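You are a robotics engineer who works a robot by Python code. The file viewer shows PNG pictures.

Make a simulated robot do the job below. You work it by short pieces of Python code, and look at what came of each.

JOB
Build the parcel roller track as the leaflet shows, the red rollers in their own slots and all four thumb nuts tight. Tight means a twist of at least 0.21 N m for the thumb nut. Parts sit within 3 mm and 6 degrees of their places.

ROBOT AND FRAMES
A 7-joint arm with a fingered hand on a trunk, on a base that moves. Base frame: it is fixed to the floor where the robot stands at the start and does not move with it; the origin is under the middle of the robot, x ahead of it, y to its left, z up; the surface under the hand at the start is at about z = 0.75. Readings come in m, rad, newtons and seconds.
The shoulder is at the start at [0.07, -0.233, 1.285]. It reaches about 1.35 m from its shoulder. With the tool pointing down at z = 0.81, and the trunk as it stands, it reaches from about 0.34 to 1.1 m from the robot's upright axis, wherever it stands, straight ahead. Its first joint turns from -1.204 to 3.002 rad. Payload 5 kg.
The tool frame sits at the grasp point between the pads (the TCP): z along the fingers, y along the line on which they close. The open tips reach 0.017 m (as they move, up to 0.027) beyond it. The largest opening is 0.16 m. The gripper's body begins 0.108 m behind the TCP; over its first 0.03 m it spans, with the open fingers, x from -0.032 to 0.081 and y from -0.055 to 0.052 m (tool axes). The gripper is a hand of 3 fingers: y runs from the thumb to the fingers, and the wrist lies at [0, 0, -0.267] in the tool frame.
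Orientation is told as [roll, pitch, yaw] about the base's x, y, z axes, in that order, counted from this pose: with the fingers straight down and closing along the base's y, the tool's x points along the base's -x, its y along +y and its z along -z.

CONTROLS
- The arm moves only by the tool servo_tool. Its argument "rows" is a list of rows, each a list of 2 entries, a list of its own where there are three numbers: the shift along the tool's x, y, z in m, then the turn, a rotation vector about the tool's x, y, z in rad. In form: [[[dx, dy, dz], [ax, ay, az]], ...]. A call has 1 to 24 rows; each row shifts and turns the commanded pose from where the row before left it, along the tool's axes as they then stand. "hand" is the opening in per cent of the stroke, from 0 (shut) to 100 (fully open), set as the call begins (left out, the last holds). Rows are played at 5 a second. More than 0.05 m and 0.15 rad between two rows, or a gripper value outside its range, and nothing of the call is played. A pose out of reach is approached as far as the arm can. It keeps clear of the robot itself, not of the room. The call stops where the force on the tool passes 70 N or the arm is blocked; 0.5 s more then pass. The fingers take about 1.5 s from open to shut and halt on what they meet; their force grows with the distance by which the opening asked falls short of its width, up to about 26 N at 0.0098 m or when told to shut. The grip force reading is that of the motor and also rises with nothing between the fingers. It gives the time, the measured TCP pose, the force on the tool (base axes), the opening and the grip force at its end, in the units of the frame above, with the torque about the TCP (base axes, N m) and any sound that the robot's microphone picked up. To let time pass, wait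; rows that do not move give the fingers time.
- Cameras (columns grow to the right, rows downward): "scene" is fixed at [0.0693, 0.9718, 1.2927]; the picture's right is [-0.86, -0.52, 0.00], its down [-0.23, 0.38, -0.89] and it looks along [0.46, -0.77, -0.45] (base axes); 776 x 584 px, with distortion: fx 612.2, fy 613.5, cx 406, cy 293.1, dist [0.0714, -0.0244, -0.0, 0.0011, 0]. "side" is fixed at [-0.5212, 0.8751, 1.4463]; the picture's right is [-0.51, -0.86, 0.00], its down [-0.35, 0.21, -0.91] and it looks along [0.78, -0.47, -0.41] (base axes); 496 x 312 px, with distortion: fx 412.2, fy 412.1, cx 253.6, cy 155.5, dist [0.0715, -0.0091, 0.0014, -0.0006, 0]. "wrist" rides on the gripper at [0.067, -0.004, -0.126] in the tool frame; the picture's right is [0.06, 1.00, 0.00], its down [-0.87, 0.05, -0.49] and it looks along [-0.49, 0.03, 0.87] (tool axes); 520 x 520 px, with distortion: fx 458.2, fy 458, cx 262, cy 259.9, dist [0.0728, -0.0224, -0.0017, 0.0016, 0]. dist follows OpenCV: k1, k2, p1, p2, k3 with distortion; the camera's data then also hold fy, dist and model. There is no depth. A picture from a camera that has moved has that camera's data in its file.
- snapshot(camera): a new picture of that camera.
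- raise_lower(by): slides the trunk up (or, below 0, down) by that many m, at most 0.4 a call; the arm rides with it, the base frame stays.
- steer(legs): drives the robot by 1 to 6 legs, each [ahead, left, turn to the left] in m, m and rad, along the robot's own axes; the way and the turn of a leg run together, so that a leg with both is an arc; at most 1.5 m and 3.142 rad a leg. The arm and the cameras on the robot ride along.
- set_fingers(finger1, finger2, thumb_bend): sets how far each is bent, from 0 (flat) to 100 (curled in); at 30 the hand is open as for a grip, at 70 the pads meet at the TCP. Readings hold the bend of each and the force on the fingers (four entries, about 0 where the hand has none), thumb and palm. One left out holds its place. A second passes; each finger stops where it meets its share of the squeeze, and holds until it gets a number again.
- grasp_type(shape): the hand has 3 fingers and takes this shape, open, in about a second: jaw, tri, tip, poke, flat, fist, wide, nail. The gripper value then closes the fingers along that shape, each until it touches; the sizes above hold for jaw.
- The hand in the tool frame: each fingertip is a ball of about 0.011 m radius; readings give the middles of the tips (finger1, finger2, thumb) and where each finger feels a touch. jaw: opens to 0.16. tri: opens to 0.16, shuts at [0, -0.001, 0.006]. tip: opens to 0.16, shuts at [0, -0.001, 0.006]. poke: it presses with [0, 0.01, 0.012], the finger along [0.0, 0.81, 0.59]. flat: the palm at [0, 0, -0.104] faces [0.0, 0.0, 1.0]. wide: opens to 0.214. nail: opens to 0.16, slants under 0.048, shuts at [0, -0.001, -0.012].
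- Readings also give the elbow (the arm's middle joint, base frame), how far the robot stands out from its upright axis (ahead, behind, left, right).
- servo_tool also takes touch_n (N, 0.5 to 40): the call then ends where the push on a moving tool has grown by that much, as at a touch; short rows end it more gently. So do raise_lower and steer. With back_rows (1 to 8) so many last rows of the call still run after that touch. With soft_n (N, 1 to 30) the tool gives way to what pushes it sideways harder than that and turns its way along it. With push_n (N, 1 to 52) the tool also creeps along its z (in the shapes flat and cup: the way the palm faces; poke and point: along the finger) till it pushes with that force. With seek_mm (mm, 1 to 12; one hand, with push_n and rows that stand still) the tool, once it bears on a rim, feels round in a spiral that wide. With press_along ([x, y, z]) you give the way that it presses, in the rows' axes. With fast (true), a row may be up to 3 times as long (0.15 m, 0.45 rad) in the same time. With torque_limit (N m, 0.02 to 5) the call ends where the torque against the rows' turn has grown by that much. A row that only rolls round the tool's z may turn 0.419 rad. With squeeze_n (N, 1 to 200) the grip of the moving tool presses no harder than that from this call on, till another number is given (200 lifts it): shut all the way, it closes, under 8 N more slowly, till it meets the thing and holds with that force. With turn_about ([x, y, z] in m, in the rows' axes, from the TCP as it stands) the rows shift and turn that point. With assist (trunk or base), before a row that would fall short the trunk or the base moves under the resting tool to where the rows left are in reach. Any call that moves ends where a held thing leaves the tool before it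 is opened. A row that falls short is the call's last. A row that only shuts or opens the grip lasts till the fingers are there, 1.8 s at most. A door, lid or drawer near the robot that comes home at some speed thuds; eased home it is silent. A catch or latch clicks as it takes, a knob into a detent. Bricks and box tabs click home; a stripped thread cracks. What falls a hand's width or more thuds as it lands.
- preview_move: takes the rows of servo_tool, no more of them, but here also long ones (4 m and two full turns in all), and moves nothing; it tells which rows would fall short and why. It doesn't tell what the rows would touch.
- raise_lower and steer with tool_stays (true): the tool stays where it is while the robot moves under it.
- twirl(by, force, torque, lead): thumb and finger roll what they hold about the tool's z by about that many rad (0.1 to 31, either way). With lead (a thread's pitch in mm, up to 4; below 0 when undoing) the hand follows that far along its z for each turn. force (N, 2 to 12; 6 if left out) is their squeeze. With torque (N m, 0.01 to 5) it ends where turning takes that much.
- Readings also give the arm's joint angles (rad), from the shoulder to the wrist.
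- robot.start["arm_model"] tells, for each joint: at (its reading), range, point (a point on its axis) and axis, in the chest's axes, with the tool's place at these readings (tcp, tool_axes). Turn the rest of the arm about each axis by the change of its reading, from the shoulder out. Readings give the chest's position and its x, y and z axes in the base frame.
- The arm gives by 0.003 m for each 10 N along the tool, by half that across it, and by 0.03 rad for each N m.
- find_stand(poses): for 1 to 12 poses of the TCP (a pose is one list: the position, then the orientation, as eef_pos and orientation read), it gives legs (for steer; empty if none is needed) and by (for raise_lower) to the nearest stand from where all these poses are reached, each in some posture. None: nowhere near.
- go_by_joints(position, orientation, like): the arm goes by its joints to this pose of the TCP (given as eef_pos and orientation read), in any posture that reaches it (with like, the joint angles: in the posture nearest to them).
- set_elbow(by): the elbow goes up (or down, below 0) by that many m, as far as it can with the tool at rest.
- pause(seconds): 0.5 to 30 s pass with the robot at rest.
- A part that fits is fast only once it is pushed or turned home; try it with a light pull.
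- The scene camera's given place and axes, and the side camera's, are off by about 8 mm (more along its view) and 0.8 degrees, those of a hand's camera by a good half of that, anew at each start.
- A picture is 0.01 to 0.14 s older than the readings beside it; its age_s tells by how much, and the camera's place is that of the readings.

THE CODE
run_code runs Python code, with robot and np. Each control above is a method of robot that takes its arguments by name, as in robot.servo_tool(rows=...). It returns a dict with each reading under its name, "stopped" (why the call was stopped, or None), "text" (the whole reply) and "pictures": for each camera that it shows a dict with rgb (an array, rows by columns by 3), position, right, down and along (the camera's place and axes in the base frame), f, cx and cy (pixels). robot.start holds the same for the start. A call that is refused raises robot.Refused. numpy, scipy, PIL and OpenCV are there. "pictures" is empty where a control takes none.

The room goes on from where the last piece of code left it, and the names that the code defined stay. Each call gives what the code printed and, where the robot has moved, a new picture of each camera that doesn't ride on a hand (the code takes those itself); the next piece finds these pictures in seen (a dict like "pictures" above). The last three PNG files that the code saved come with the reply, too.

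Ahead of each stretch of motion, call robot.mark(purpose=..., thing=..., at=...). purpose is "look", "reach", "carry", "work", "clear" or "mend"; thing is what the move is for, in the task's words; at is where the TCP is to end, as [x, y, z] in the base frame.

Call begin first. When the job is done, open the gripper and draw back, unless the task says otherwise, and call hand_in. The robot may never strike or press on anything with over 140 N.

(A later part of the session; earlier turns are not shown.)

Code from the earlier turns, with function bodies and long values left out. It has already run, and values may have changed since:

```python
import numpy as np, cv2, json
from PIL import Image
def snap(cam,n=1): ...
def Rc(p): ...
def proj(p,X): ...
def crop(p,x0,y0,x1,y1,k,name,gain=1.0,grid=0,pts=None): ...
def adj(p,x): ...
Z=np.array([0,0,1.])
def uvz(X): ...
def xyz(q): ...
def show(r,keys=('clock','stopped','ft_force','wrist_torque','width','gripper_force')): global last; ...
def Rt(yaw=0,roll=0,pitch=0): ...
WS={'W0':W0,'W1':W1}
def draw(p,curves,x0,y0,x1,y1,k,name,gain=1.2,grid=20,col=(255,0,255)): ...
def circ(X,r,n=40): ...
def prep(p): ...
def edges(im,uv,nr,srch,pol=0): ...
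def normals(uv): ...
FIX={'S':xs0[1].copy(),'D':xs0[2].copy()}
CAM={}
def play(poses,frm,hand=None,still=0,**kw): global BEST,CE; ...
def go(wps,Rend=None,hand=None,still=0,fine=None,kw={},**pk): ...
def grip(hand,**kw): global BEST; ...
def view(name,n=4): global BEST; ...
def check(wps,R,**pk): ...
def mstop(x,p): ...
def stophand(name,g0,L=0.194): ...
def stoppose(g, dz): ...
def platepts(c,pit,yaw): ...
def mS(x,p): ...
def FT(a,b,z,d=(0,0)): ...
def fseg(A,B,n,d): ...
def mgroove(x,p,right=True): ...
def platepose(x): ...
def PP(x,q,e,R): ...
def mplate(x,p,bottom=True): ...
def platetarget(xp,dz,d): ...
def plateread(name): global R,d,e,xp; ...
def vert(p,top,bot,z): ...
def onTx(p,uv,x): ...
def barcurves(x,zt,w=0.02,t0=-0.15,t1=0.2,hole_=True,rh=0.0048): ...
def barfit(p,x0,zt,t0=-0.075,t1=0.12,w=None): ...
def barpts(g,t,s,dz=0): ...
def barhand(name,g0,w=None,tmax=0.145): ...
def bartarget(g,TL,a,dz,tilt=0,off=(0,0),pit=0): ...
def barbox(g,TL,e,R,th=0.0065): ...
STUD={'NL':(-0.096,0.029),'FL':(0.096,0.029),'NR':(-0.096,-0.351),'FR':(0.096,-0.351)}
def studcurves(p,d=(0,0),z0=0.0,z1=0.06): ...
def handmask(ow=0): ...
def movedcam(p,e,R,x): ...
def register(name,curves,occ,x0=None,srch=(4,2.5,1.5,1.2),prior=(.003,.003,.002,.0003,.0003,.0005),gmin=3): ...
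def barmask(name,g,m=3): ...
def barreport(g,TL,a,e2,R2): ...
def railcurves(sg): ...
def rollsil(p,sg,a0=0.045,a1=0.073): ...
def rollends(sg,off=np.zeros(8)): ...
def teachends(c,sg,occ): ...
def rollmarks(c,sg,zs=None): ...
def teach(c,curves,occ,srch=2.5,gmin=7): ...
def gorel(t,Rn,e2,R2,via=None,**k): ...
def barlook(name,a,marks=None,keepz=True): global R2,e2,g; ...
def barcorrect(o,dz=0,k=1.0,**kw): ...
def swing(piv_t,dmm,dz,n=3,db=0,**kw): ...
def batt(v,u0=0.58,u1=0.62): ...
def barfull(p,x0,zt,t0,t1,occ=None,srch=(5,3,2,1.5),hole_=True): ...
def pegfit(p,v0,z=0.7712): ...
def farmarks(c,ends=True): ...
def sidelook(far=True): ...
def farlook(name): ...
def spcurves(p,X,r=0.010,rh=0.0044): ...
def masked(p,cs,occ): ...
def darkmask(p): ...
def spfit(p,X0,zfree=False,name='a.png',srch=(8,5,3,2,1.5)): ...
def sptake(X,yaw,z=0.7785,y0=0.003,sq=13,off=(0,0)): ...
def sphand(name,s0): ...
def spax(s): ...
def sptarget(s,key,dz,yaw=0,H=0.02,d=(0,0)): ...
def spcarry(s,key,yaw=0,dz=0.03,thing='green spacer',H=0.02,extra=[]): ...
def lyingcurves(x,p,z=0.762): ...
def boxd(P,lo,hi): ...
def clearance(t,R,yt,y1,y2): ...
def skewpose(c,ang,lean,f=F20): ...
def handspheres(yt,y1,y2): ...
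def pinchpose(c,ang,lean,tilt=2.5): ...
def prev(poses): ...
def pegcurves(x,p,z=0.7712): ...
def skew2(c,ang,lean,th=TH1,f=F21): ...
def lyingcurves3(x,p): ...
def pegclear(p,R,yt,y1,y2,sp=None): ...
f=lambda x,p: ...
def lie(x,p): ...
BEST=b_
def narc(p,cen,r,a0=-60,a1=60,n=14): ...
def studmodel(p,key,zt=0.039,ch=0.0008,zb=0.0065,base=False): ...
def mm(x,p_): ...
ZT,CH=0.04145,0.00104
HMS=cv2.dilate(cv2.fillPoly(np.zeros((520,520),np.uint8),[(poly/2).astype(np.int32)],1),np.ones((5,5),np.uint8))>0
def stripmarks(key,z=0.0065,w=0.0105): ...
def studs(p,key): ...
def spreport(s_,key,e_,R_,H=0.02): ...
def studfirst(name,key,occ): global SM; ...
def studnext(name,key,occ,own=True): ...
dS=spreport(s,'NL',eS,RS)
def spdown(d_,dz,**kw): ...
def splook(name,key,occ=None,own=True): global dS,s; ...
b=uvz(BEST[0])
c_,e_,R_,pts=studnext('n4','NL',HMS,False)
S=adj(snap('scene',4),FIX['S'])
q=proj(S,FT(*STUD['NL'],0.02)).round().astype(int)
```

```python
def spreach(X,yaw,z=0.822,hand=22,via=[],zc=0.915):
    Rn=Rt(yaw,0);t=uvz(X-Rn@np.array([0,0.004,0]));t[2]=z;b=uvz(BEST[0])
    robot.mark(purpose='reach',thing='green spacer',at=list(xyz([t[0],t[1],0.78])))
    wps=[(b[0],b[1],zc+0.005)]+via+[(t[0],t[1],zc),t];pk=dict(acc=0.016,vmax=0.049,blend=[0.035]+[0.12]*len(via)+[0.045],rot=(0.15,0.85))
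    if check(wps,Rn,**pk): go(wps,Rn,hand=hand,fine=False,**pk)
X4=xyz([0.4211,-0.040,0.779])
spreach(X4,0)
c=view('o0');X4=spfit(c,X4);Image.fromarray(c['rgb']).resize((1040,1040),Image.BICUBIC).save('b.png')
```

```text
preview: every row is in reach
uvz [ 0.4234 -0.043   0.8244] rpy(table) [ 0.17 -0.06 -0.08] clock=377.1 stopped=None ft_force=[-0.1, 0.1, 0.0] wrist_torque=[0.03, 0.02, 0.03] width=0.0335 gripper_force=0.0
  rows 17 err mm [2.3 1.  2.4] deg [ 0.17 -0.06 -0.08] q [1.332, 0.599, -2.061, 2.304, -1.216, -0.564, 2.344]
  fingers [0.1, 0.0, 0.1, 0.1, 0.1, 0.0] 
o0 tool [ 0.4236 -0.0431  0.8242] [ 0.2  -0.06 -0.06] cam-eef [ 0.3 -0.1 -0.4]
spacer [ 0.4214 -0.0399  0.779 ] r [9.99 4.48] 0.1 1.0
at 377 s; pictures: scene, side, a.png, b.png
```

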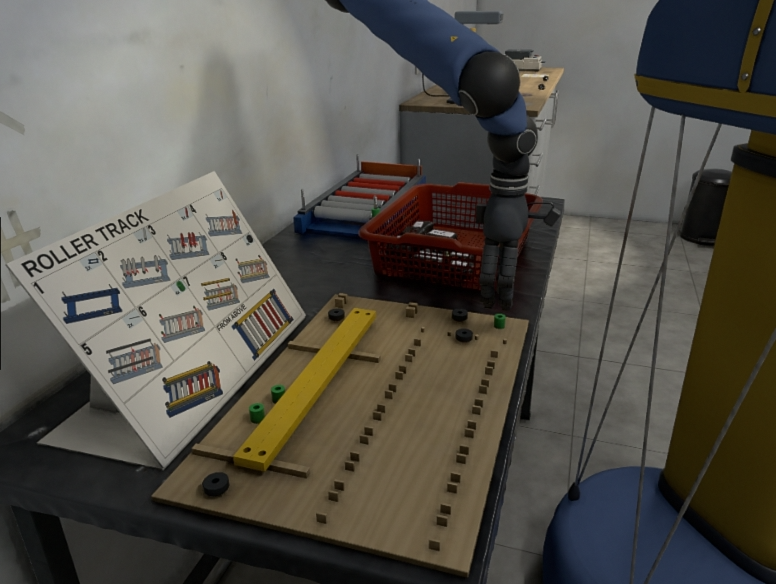

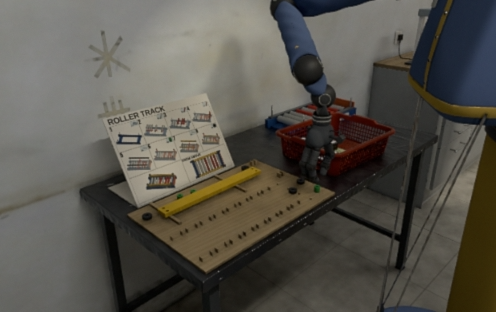

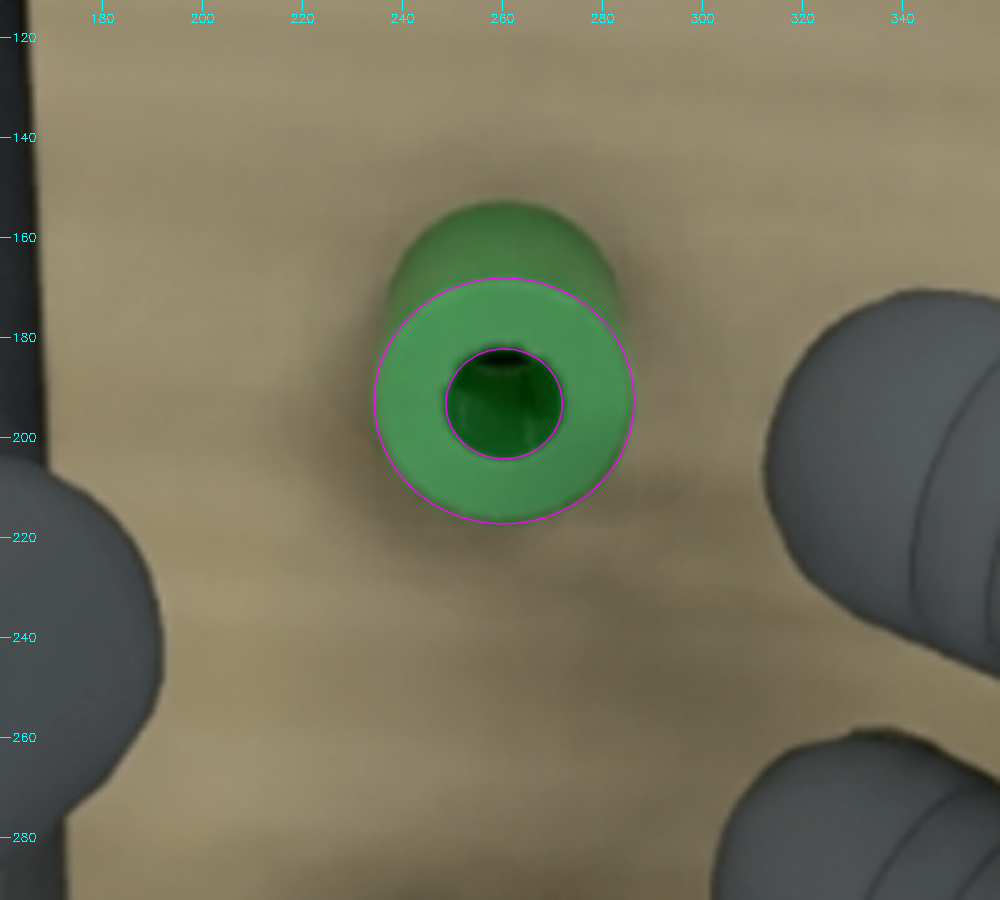

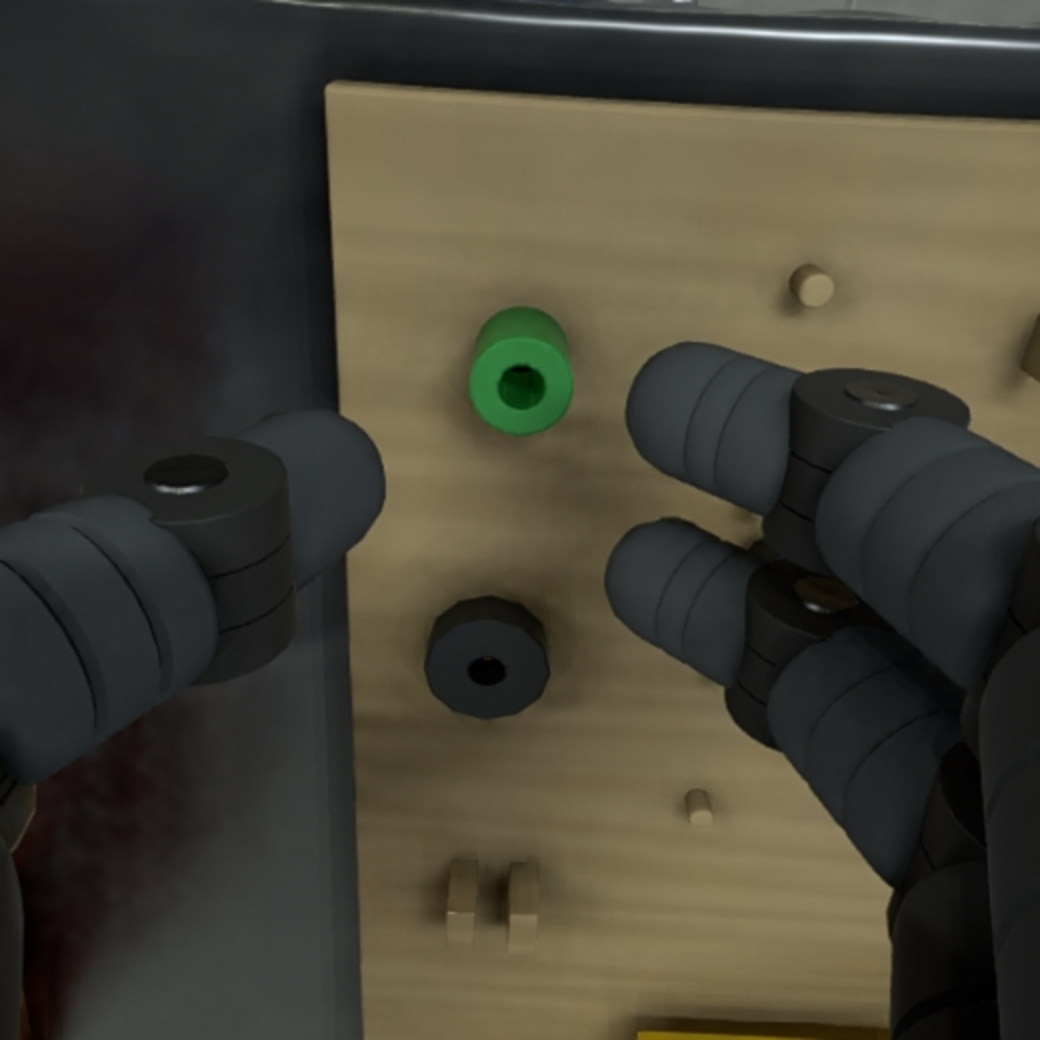

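```python
SM_NL=list(SM)
sptake(X4,0,z=0.7800,y0=0.004)
c=view('o1');Xb=spfit(c,X4,name='b.png');e,R=BEST;it=R.T@(Xb-e);print('in tool',np.round(1000*it,1))
if abs(it[0])<0.0022 and abs(it[1]-0.004)<0.0025 and it[2]<0.0025:
    grip(0,squeeze_n=3.5);print(last['touch'])
    c=view('o2');s,cs=sphand('o2',[0.0,0.0045,it[2],0,0]);draw(c,cs,170,160,370,340,5,'a.png',1.3)
```

```text
uvz [ 0.4221 -0.0456  0.7775] rpy(table) [ 0.06 -0.06 -0.19] clock=378.6 stopped=None ft_force=[-1.2, 0.6, 0.3] wrist_torque=[0.01, -0.02, -0.02] width=0.0335 gripper_force=0.1
  rows 5 err mm [ 0.7 -1.7 -2.5] deg [ 0.06 -0.06 -0.19] q [1.272, 0.597, -2.086, 2.234, -1.157, -0.611, 2.267]
  fingers [0.1, 0.3, 0.1, 0.0, 0.3, 0.0] 
o1 tool [ 0.4213 -0.0452  0.7781] [-0.01 -0.05 -0.12] cam-eef [-1.7  0.9  1.1]
spacer [ 0.4209 -0.0401  0.779 ] r [9.96 4.48] 0.09 1.0
in tool [ 0.4  5.  -0.9]
uvz [ 0.422  -0.0457  0.7774] rpy(table) [ 0.    0.   -0.08] clock=379.5 stopped=None ft_force=[-0.6, 0.0, 1.1] wrist_torque=[0.02, 0.01, 0.01] width=0.0113 gripper_force=0.1
  fingers [0.1, 0.8, 0.0, 0.1, 0.4, 0.0] 
  tips [[0.015, 0.017, 0.0057], [-0.0148, 0.016, 0.0067], [-0.0001, -0.018, 0.005]]
[None, [-0.0145, 0.0136, 0.0177], [-0.0004, -0.0188, 0.0186]]
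o2 tool [ 0.4212 -0.0452  0.778 ] [-0.01 -0.02 -0.05] cam-eef [-1.6  0.9  1.1]
spacer in tool mm [ 0.37  3.88 -0.89] tilt [-0.5  0.5] 0.09 1.0
at 379 s; pictures: scene, side, b.png, a.png
```

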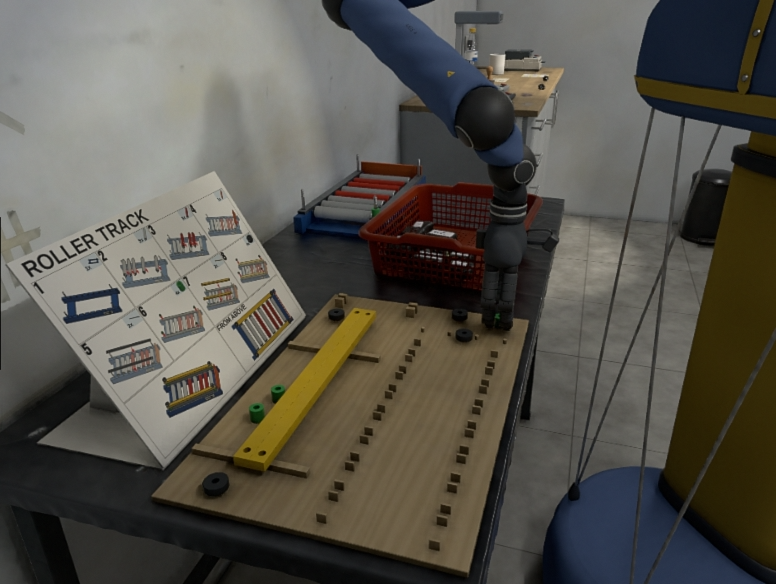

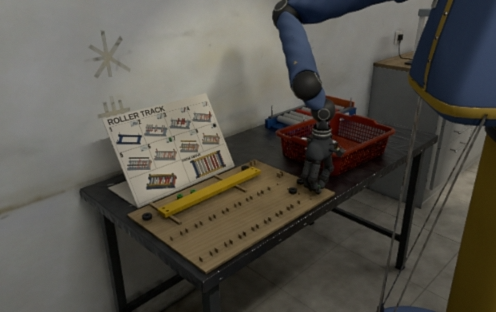

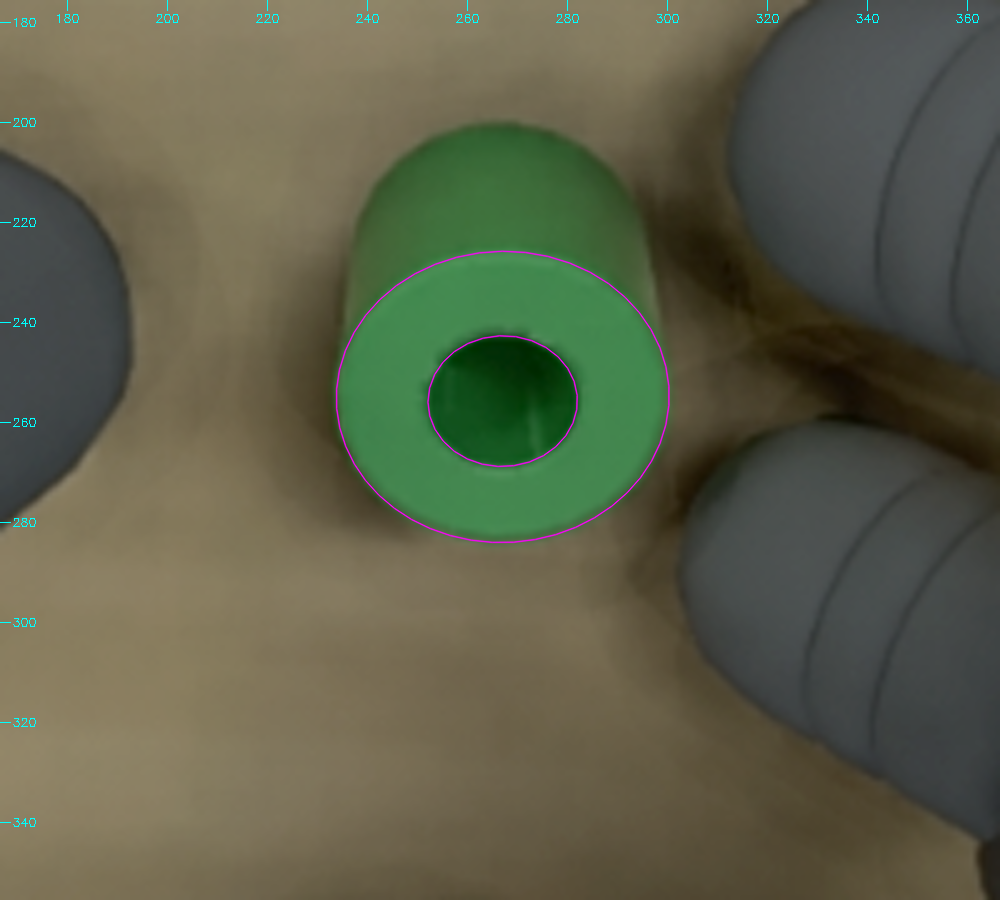

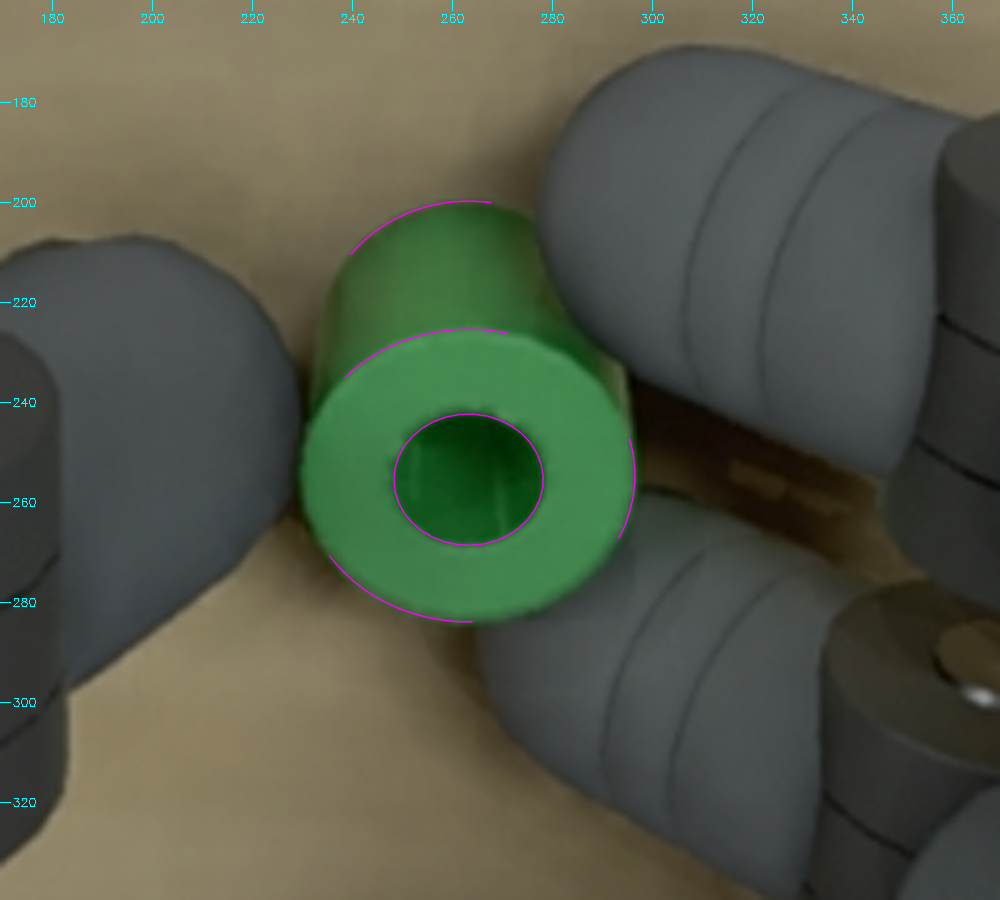

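```python
play([(BEST[0]+0.001*Z,BEST[1])],BEST,0,5,squeeze_n=3.5);print(last['touch'],last['fingertips'])
c=view('o3');s,cs=sphand('o3',s);draw(c,cs,170,160,370,340,5,'a.png',1.3)
```

```text
uvz [ 0.4215 -0.0456  0.7789] rpy(table) [ 0.   -0.06 -0.25] clock=380.8 stopped=None ft_force=[-0.2, 0.2, -1.6] wrist_torque=[-0.01, -0.02, -0.02] width=0.0071 gripper_force=3.6
  rows 6 err mm [ 0.3 -0.3 -0.1] deg [ 0.01 -0.04 -0.19] q [1.272, 0.595, -2.084, 2.236, -1.159, -0.611, 2.269]
  fingers [2.0, 1.7, 0.1, 0.0, 3.7, 0.0] 
[[0.0091, 0.0079, 0.0051], [-0.0083, 0.0063, 0.0073], [-0.001, -0.0063, 0.0048]] [[0.0144, 0.0147, 0.006], [-0.015, 0.0132, 0.0066], [0.0003, -0.0166, 0.0049]]
o3 tool [ 0.4214 -0.0453  0.7793] [ 0.01  0.03 -0.17] cam-eef [-0.3  0.5  0.8]
spacer in tool mm [ 0.62  3.76 -1.2 ] tilt [ 0.  -1.7] 0.11 1.0
at 381 s; pictures: scene, side, a.png
```

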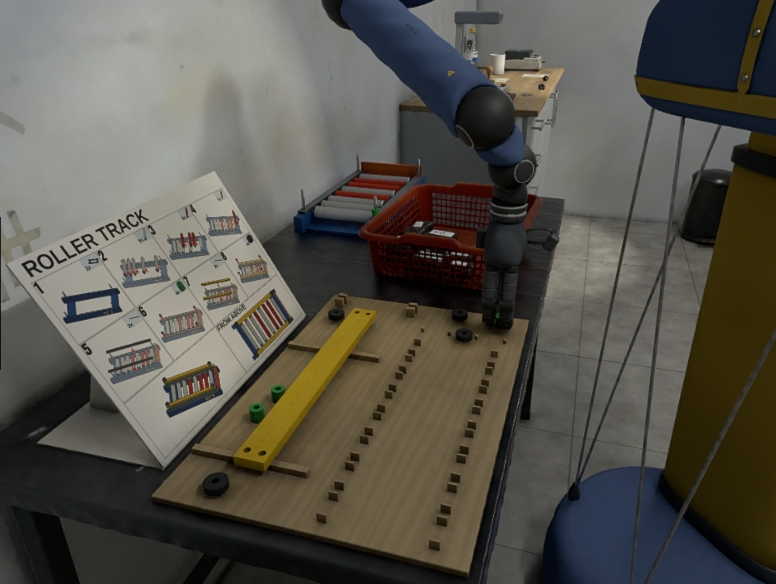

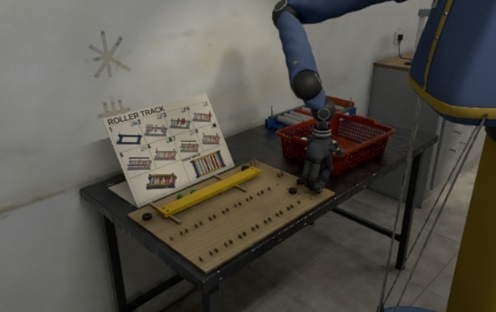

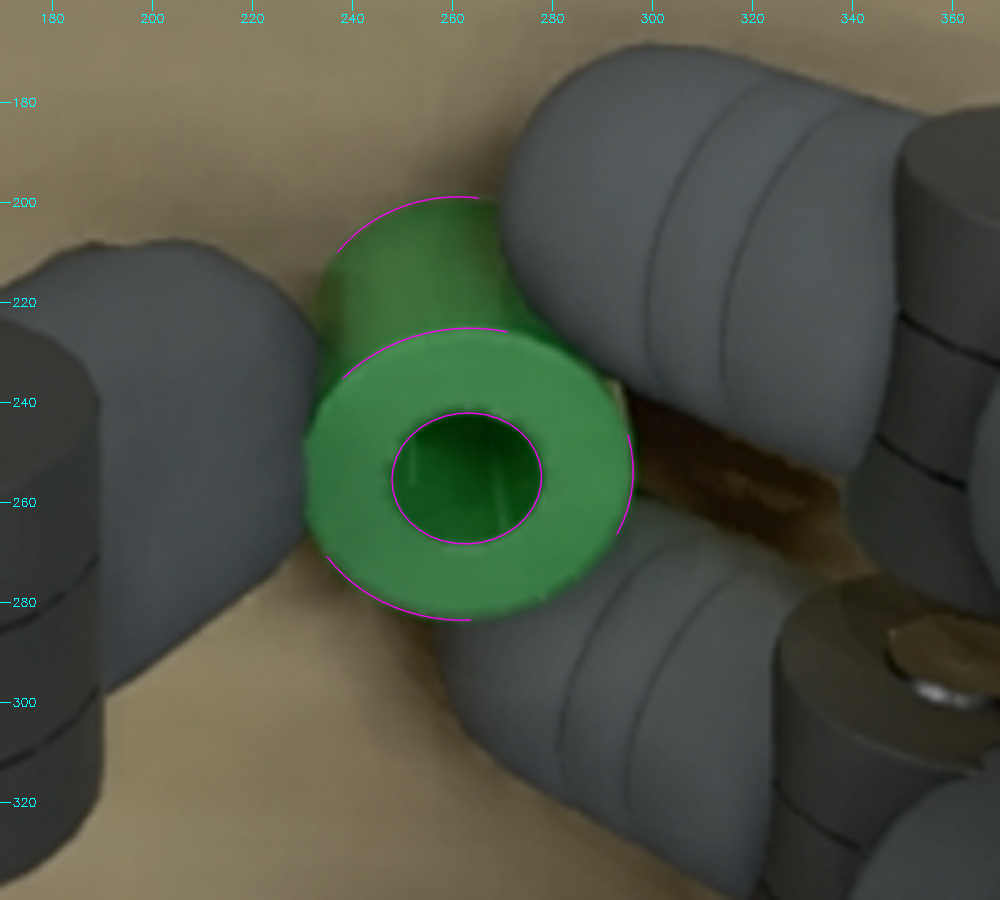

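```python
s_=s.copy();s_[3:]*=0.3
spcarry(s_,'FL',0,0.032)
print(last['touch'],last['fingertips'])
c=view('p0');s,cs=sphand('p0',s)
PRS=(0.003,0.003,0.0008,3e-5,3e-5,0.0003)
c_,eS,RS,pts=register('p0',studs(c,'FL')+SM_NL,HMS,prior=PRS,srch=(6,4,2.5,1.5,1.2))
dS=spreport(s,'FL',eS,RS)
draw(c_,[[k] for k in pts]+cs,0,0,520,520,2,'b.png',1.3)
draw(c_,[proj(c_,k) for k in studmodel(c_,'FL',ZT,CH,base=True)]+cs,200,140,330,300,7,'a.png',1.3,10)
```

```text
preview: every row is in reach
uvz [ 0.9788 -0.4247  0.9079] rpy(table) [ 0.29 -0.06 -0.08] clock=386.0 stopped=None ft_force=[0.6, 0.0, -0.7] wrist_torque=[0.02, 0.0, 0.01] width=0.0056 gripper_force=3.6
  rows 20 err mm [0.8 2.2 2.6] deg [-0.21 -0.05 -0.08] q [1.653, 1.396, -2.063, 1.518, -1.155, 0.031, 0.815]
  fingers [2.3, 2.0, 0.1, 0.0, 3.8, 0.0] 
[[0.0099, 0.0082, 0.0065], [-0.0092, 0.0072, 0.0071], [-0.0007, -0.0059, 0.0049]] [[0.0144, 0.0147, 0.006], [-0.015, 0.0132, 0.0066], [0.0003, -0.0166, 0.0049]]
p0 tool [ 0.9791 -0.4242  0.9077] [ 0.3  -0.02 -0.11] cam-eef [ 0.5  0.9 -0.4]
spacer in tool mm [ 0.46  3.69 -0.88] tilt [ 0.9 -2.1] 0.17 1.0
register: shift mm [-0.83  0.04 -0.69] rot deg [-0.    -0.304 -0.   ] res 0.17 n 285
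  bottom rel. stud tip mm [ 0.15  1.98 33.42] tilt deg [-0.5 -1.8]
at 386 s; pictures: scene, side, b.png, a.png
```

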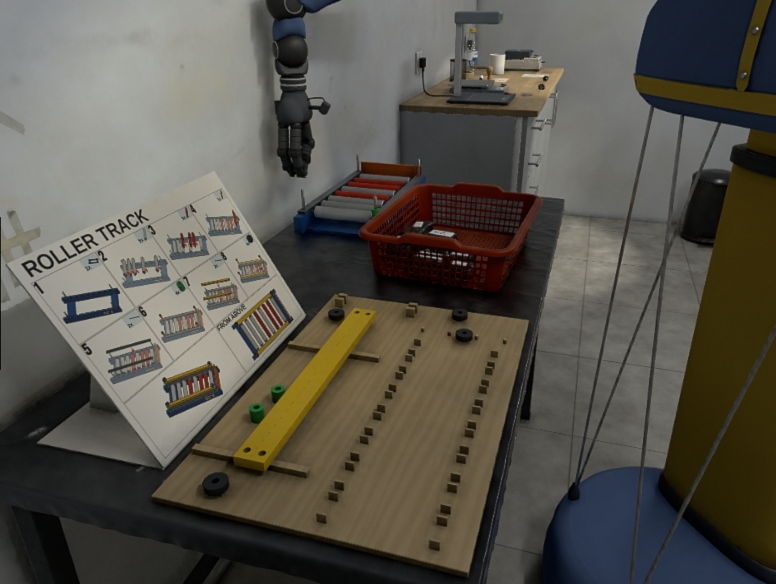

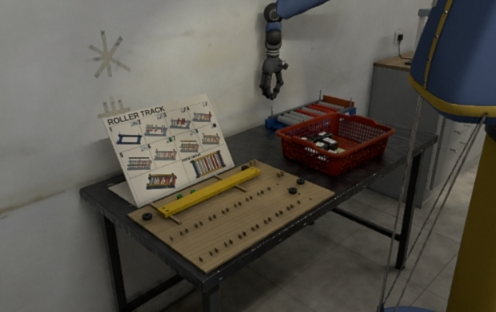

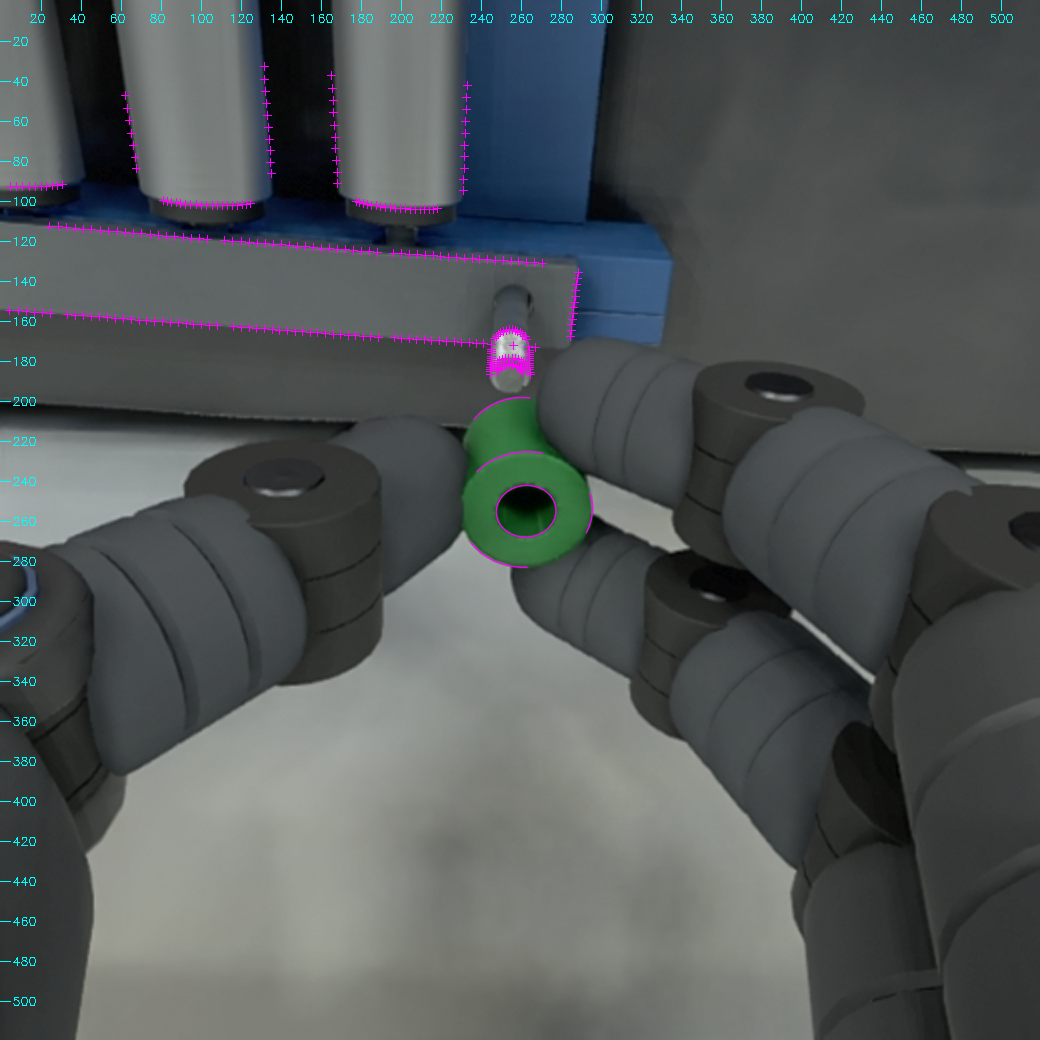

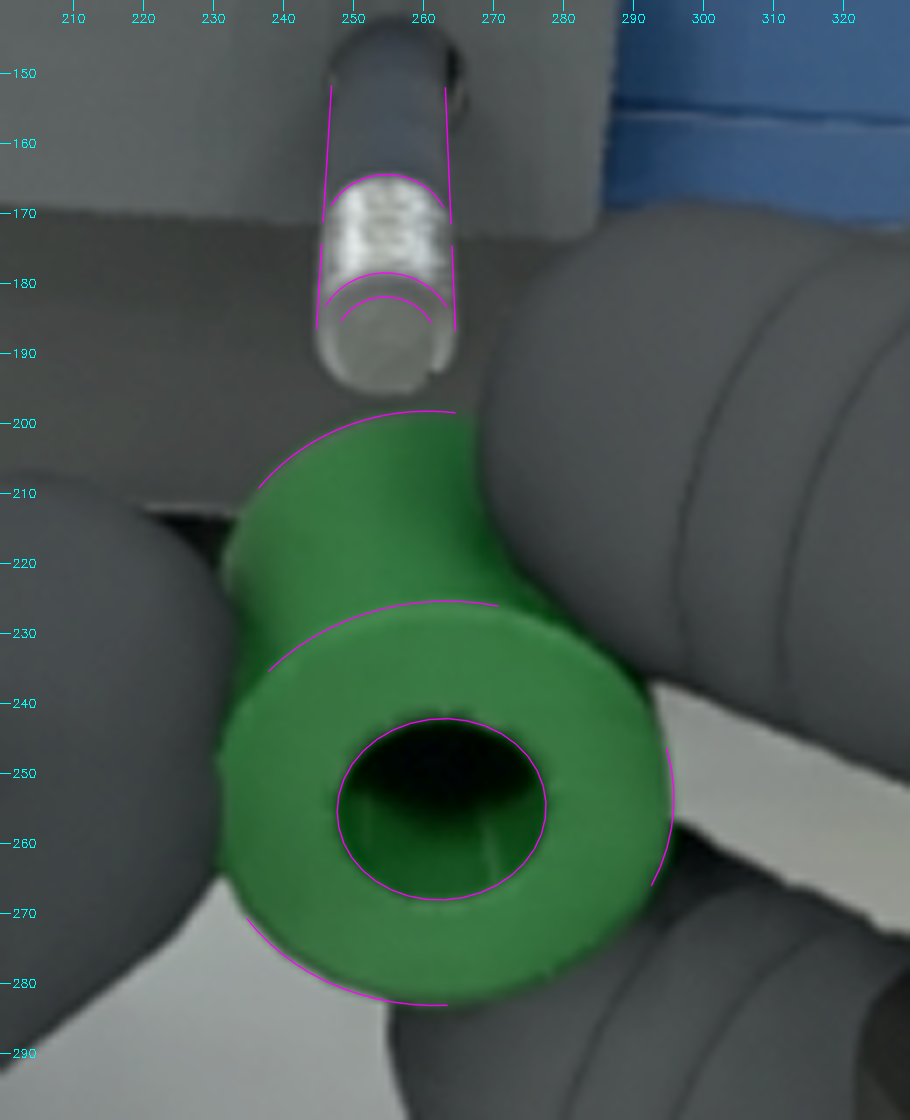

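```python
def register2(name,curves,occ,srch=(6,4,2.5,1.5,1.2),prior=(.003,.003,.0007,4e-5,4e-5,.0003),xb=(0,0,-0.0007,0,0,0),gmin=3):
    p_=CAM[name];e_,R_=WS[name]['tool'];xb=np.array(xb,float);x_=xb.copy();im=prep(p_)
    for s_ in srch:
        c_,_,_=movedcam(p_,e_,R_,x_);P=[];N=[];X=[]
        for cu in curves:
            cc=(cu-c_['position'])@Rc(c_).T;m=(cc[:,2]>0.02)&(np.abs(cc[:,0])<0.62*cc[:,2])&(np.abs(cc[:,1])<0.62*cc[:,2])
            if m.sum()<3:continue
            uv=proj(c_,cu[m]);nr=normals(uv);q_=uv.round().astype(int);k_=(q_>=3).all(1)&(q_<517).all(1);k_&=~occ[np.clip(q_[:,1],0,519),np.clip(q_[:,0],0,519)]
            P.append(uv[k_]);N.append(nr[k_]);X.append(cu[m][k_])
        P,N,X=map(np.concatenate,(P,N,X));off,gg=edges(im,P,N,s_);t_=P+N*off[:,None];w=(gg>gmin)*np.minimum(1,gg/(3*gmin))
        res=lambda y:((proj(movedcam(p_,e_,R_,y)[0],X)-t_)*N).sum(1)
        for it_ in range(6):
            r_=res(x_);sc=0.4 if it_>1 else s_/2;ww=w/np.sqrt(1+(r_/sc)**2)
            J=np.stack([(res(x_+np.eye(6)[j]*1e-5)-r_)/1e-5 for j in range(6)],1)
            A=np.r_[J*ww[:,None],np.diag(1.0/np.array(prior))];bb=np.r_[-r_*ww,(xb-x_)/np.array(prior)]
            x_=x_+np.linalg.lstsq(A,bb,rcond=None)[0]
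    c_,e2_,R2_=movedcam(p_,e_,R_,x_);rr=np.abs(res(x_))[w>0];print('register: shift mm',np.round(x_[:3]*1000,2),'rot deg',np.degrees(x_[3:]*10).round(3),'res',np.median(rr).round(2),'n',(w>0).sum())
    return c_,e2_,R2_,proj(c_,X)
def stopmarks():
    o=[]
    for bb in(-0.374,-0.382):
        for a0 in np.arange(-0.08,0.08,0.04):o.append(np.linspace(FT(a0,bb,0.030),FT(a0+0.036,bb,0.030),16))
    return o
def studfirst(name,key,occ):
    global SM
    c_,e_,R_,pts=register2(name,studs(CAM[name],key),occ)
    SM=teach(c_,stripmarks(key)+rollmarks(c_,-1)+rollmarks(c_,1)+stopmarks(),occ,srch=3,gmin=6);print('  marks',len(SM))
    return c_,e_,R_,pts
def studnext(name,key,occ,own=True):
    return register2(name,SM+(studs(CAM[name],key) if own else []),occ)
HMS=HMS|np.roll(HMS,-5,1)
c_,eS,RS,pts=studfirst('p0','FL',HMS);dS=spreport(s,'FL',eS,RS)
robot.mark(purpose='carry',thing='green spacer',at=list(FT(*STUD['FL'],0.035)))
spdown(dS+[0.0005,0,0],0.003)
splook('p1','FL')
```

```text
register: shift mm [-0.56  0.06 -0.69] rot deg [-0.     0.001  0.   ] res 0.15 n 61
  marks 14
  bottom rel. stud tip mm [ 0.32  2.   33.42] tilt deg [-0.8 -1.8]
uvz [ 0.9765 -0.4282  0.8773] rpy(table) [ 0.29 -0.06 -0.08] clock=387.5 stopped=None ft_force=[-0.1, 0.4, -0.2] wrist_torque=[0.01, -0.04, 0.03] width=0.0056 gripper_force=4.2
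  rows 5 err mm [-1.8 -2.   0. ] deg [-0.02 -0.04  0.03] q [1.599, 1.384, -2.07, 1.501, -1.096, 0.035, 0.815]
  fingers [2.4, 2.1, 0.0, 0.0, 3.8, 0.0] 
p1 tool [ 0.9763 -0.4279  0.8774] [ 0.3   0.01 -0.05] cam-eef [-0.5  0.7  0.1]
spacer in tool mm [ 0.59  3.69 -1.11] tilt [ 0.6 -2.2] 0.17 1.0
register: shift mm [-0.21  0.04 -0.47] rot deg [-0.001  0.001 -0.044] res 0.13 n 167
  bottom rel. stud tip mm [-2.18 -1.69  3.54] tilt deg [-0.6 -1.9]
at 388 s; pictures: scene, side, a.png, b.png
```

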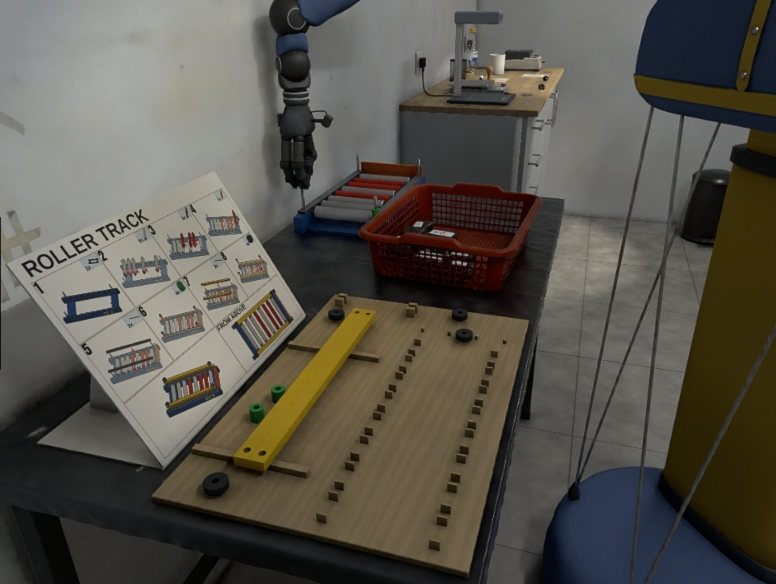

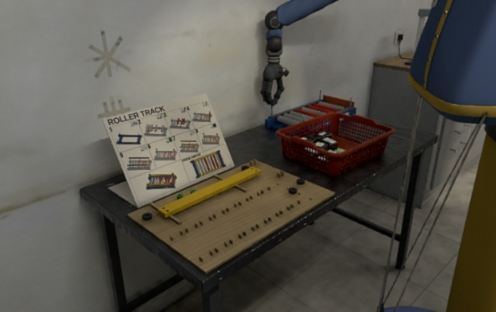

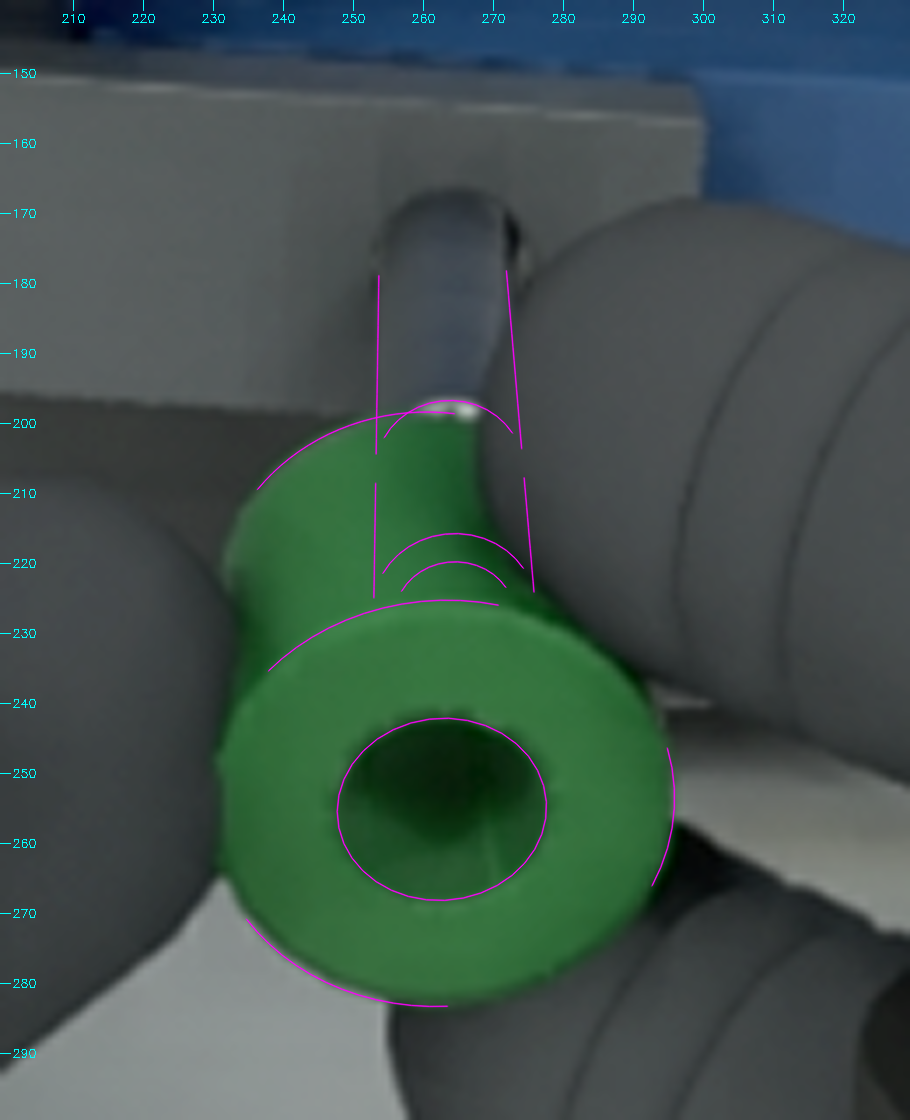

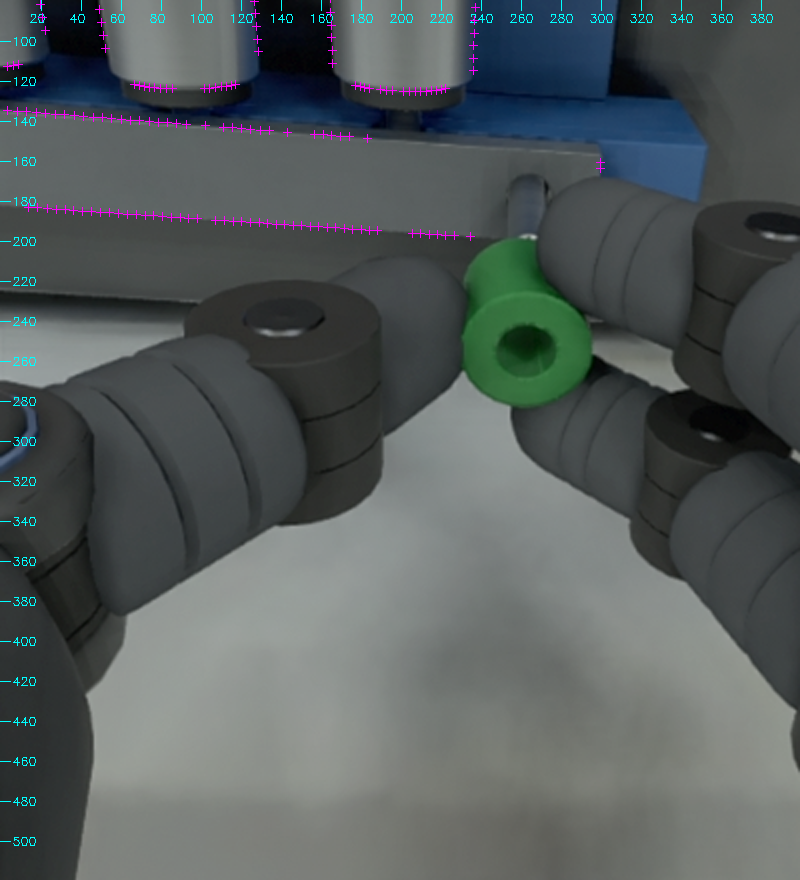

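```python
def spsink(key,tag,tgt=(-0.0003,-0.0002),tol=0.0008,occ=None):
    for i in range(3):
        er=dS[:2]-tgt
        if np.linalg.norm(er)<tol:break
        spdown(np.r_[er*0.9,dS[2]],min(dS[2],0.0012));splook(tag+str(i),key,occ)
    er=dS[:2]-tgt
    if np.linalg.norm(er)<tol:
        b=uvz(BEST[0]);go([b+[-er[0]*0.5,-er[1]*0.5,-dS[2]-0.005]],None,fine=True,acc=0.002);print(last['touch']);splook(tag+'s',key,occ)
spsink('FL','p2')
```

```text
uvz [ 0.9781 -0.4258  0.8745] rpy(table) [ 0.29 -0.06 -0.08] clock=388.3 stopped=None ft_force=[-0.1, 1.3, 0.1] wrist_torque=[0.02, 0.02, -0.01] width=0.0056 gripper_force=4.0
  rows 1 err mm [ 0.2  0.7 -0.5] deg [-0.01 -0.06 -0.03] q [1.592, 1.377, -2.07, 1.494, -1.089, 0.037, 0.817]
  fingers [2.5, 2.0, 0.1, 0.0, 3.9, 0.0] 
p20 tool [ 0.978  -0.4258  0.8745] [ 0.28  0.03 -0.07] cam-eef [-0.3  0.2  0.1]
spacer in tool mm [ 0.54  3.7  -1.02] tilt [ 0.5 -2.3] 0.17 1.0
register: shift mm [-0.21  0.26 -0.44] rot deg [-0.     0.001 -0.072] res 0.11 n 168
  bottom rel. stud tip mm [-0.35  0.6   0.65] tilt deg [-0.5 -2. ]
uvz [ 0.9781 -0.428   0.8732] rpy(table) [ 0.29 -0.06 -0.08] clock=389.0 stopped=None ft_force=[-0.1, -0.8, -1.6] wrist_torque=[-0.02, 0.0, -0.02] width=0.0056 gripper_force=3.9
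  rows 1 err mm [ 0.  -1.5 -1.3] deg [ 0.01 -0.09 -0.01] q [1.592, 1.379, -2.068, 1.494, -1.089, 0.037, 0.813]
  fingers [2.3, 2.0, 0.0, 0.0, 3.8, 0.1] 
p21 tool [ 0.9781 -0.4275  0.8736] [ 0.28  0.02 -0.08] cam-eef [0.  1.  0.7]
spacer in tool mm [ 0.63  3.68 -1.19] tilt [ 0.8 -2.1] 0.15 1.0
register: shift mm [-0.26  0.38  0.41] rot deg [-0.002  0.001 -0.067] res 0.14 n 167
  bottom rel. stud tip mm [-0.49 -0.93  0.69] tilt deg [-0.8 -1.8]
uvz [ 0.9797 -0.4272  0.8683] rpy(table) [ 0.29 -0.06 -0.08] clock=390.4 stopped=None ft_force=[-0.3, 1.2, 0.3] wrist_torque=[0.0, 0.04, -0.01] width=0.006 gripper_force=3.5
  rows 4 err mm [ 1.5 -0.1  0.4] deg [ 0.   -0.07 -0.  ] q [1.581, 1.375, -2.07, 1.487, -1.077, 0.04, 0.812]
  fingers [3.0, 2.6, 0.1, 0.0, 3.8, 0.1] 
[[0.0101, 0.0081, 0.0079], [-0.0095, 0.0066, 0.0069], [-0.0013, -0.0068, 0.0047]]
p2s tool [ 0.9785 -0.4273  0.8686] [ 0.35  0.01 -0.04] cam-eef [-2.6 -0.3  0.6]
spacer in tool mm [ 0.65  3.59 -1.14] tilt [-0.4 -0.8] 0.2 1.0
register: shift mm [-0.35 -0.37 -0.27] rot deg [-0.     0.    -0.086] res 0.13 n 157
  bottom rel. stud tip mm [ 0.19 -1.17 -4.99] tilt deg [ 0.4 -0.5]
at 390 s; pictures: scene, side, a.png, b.png
```

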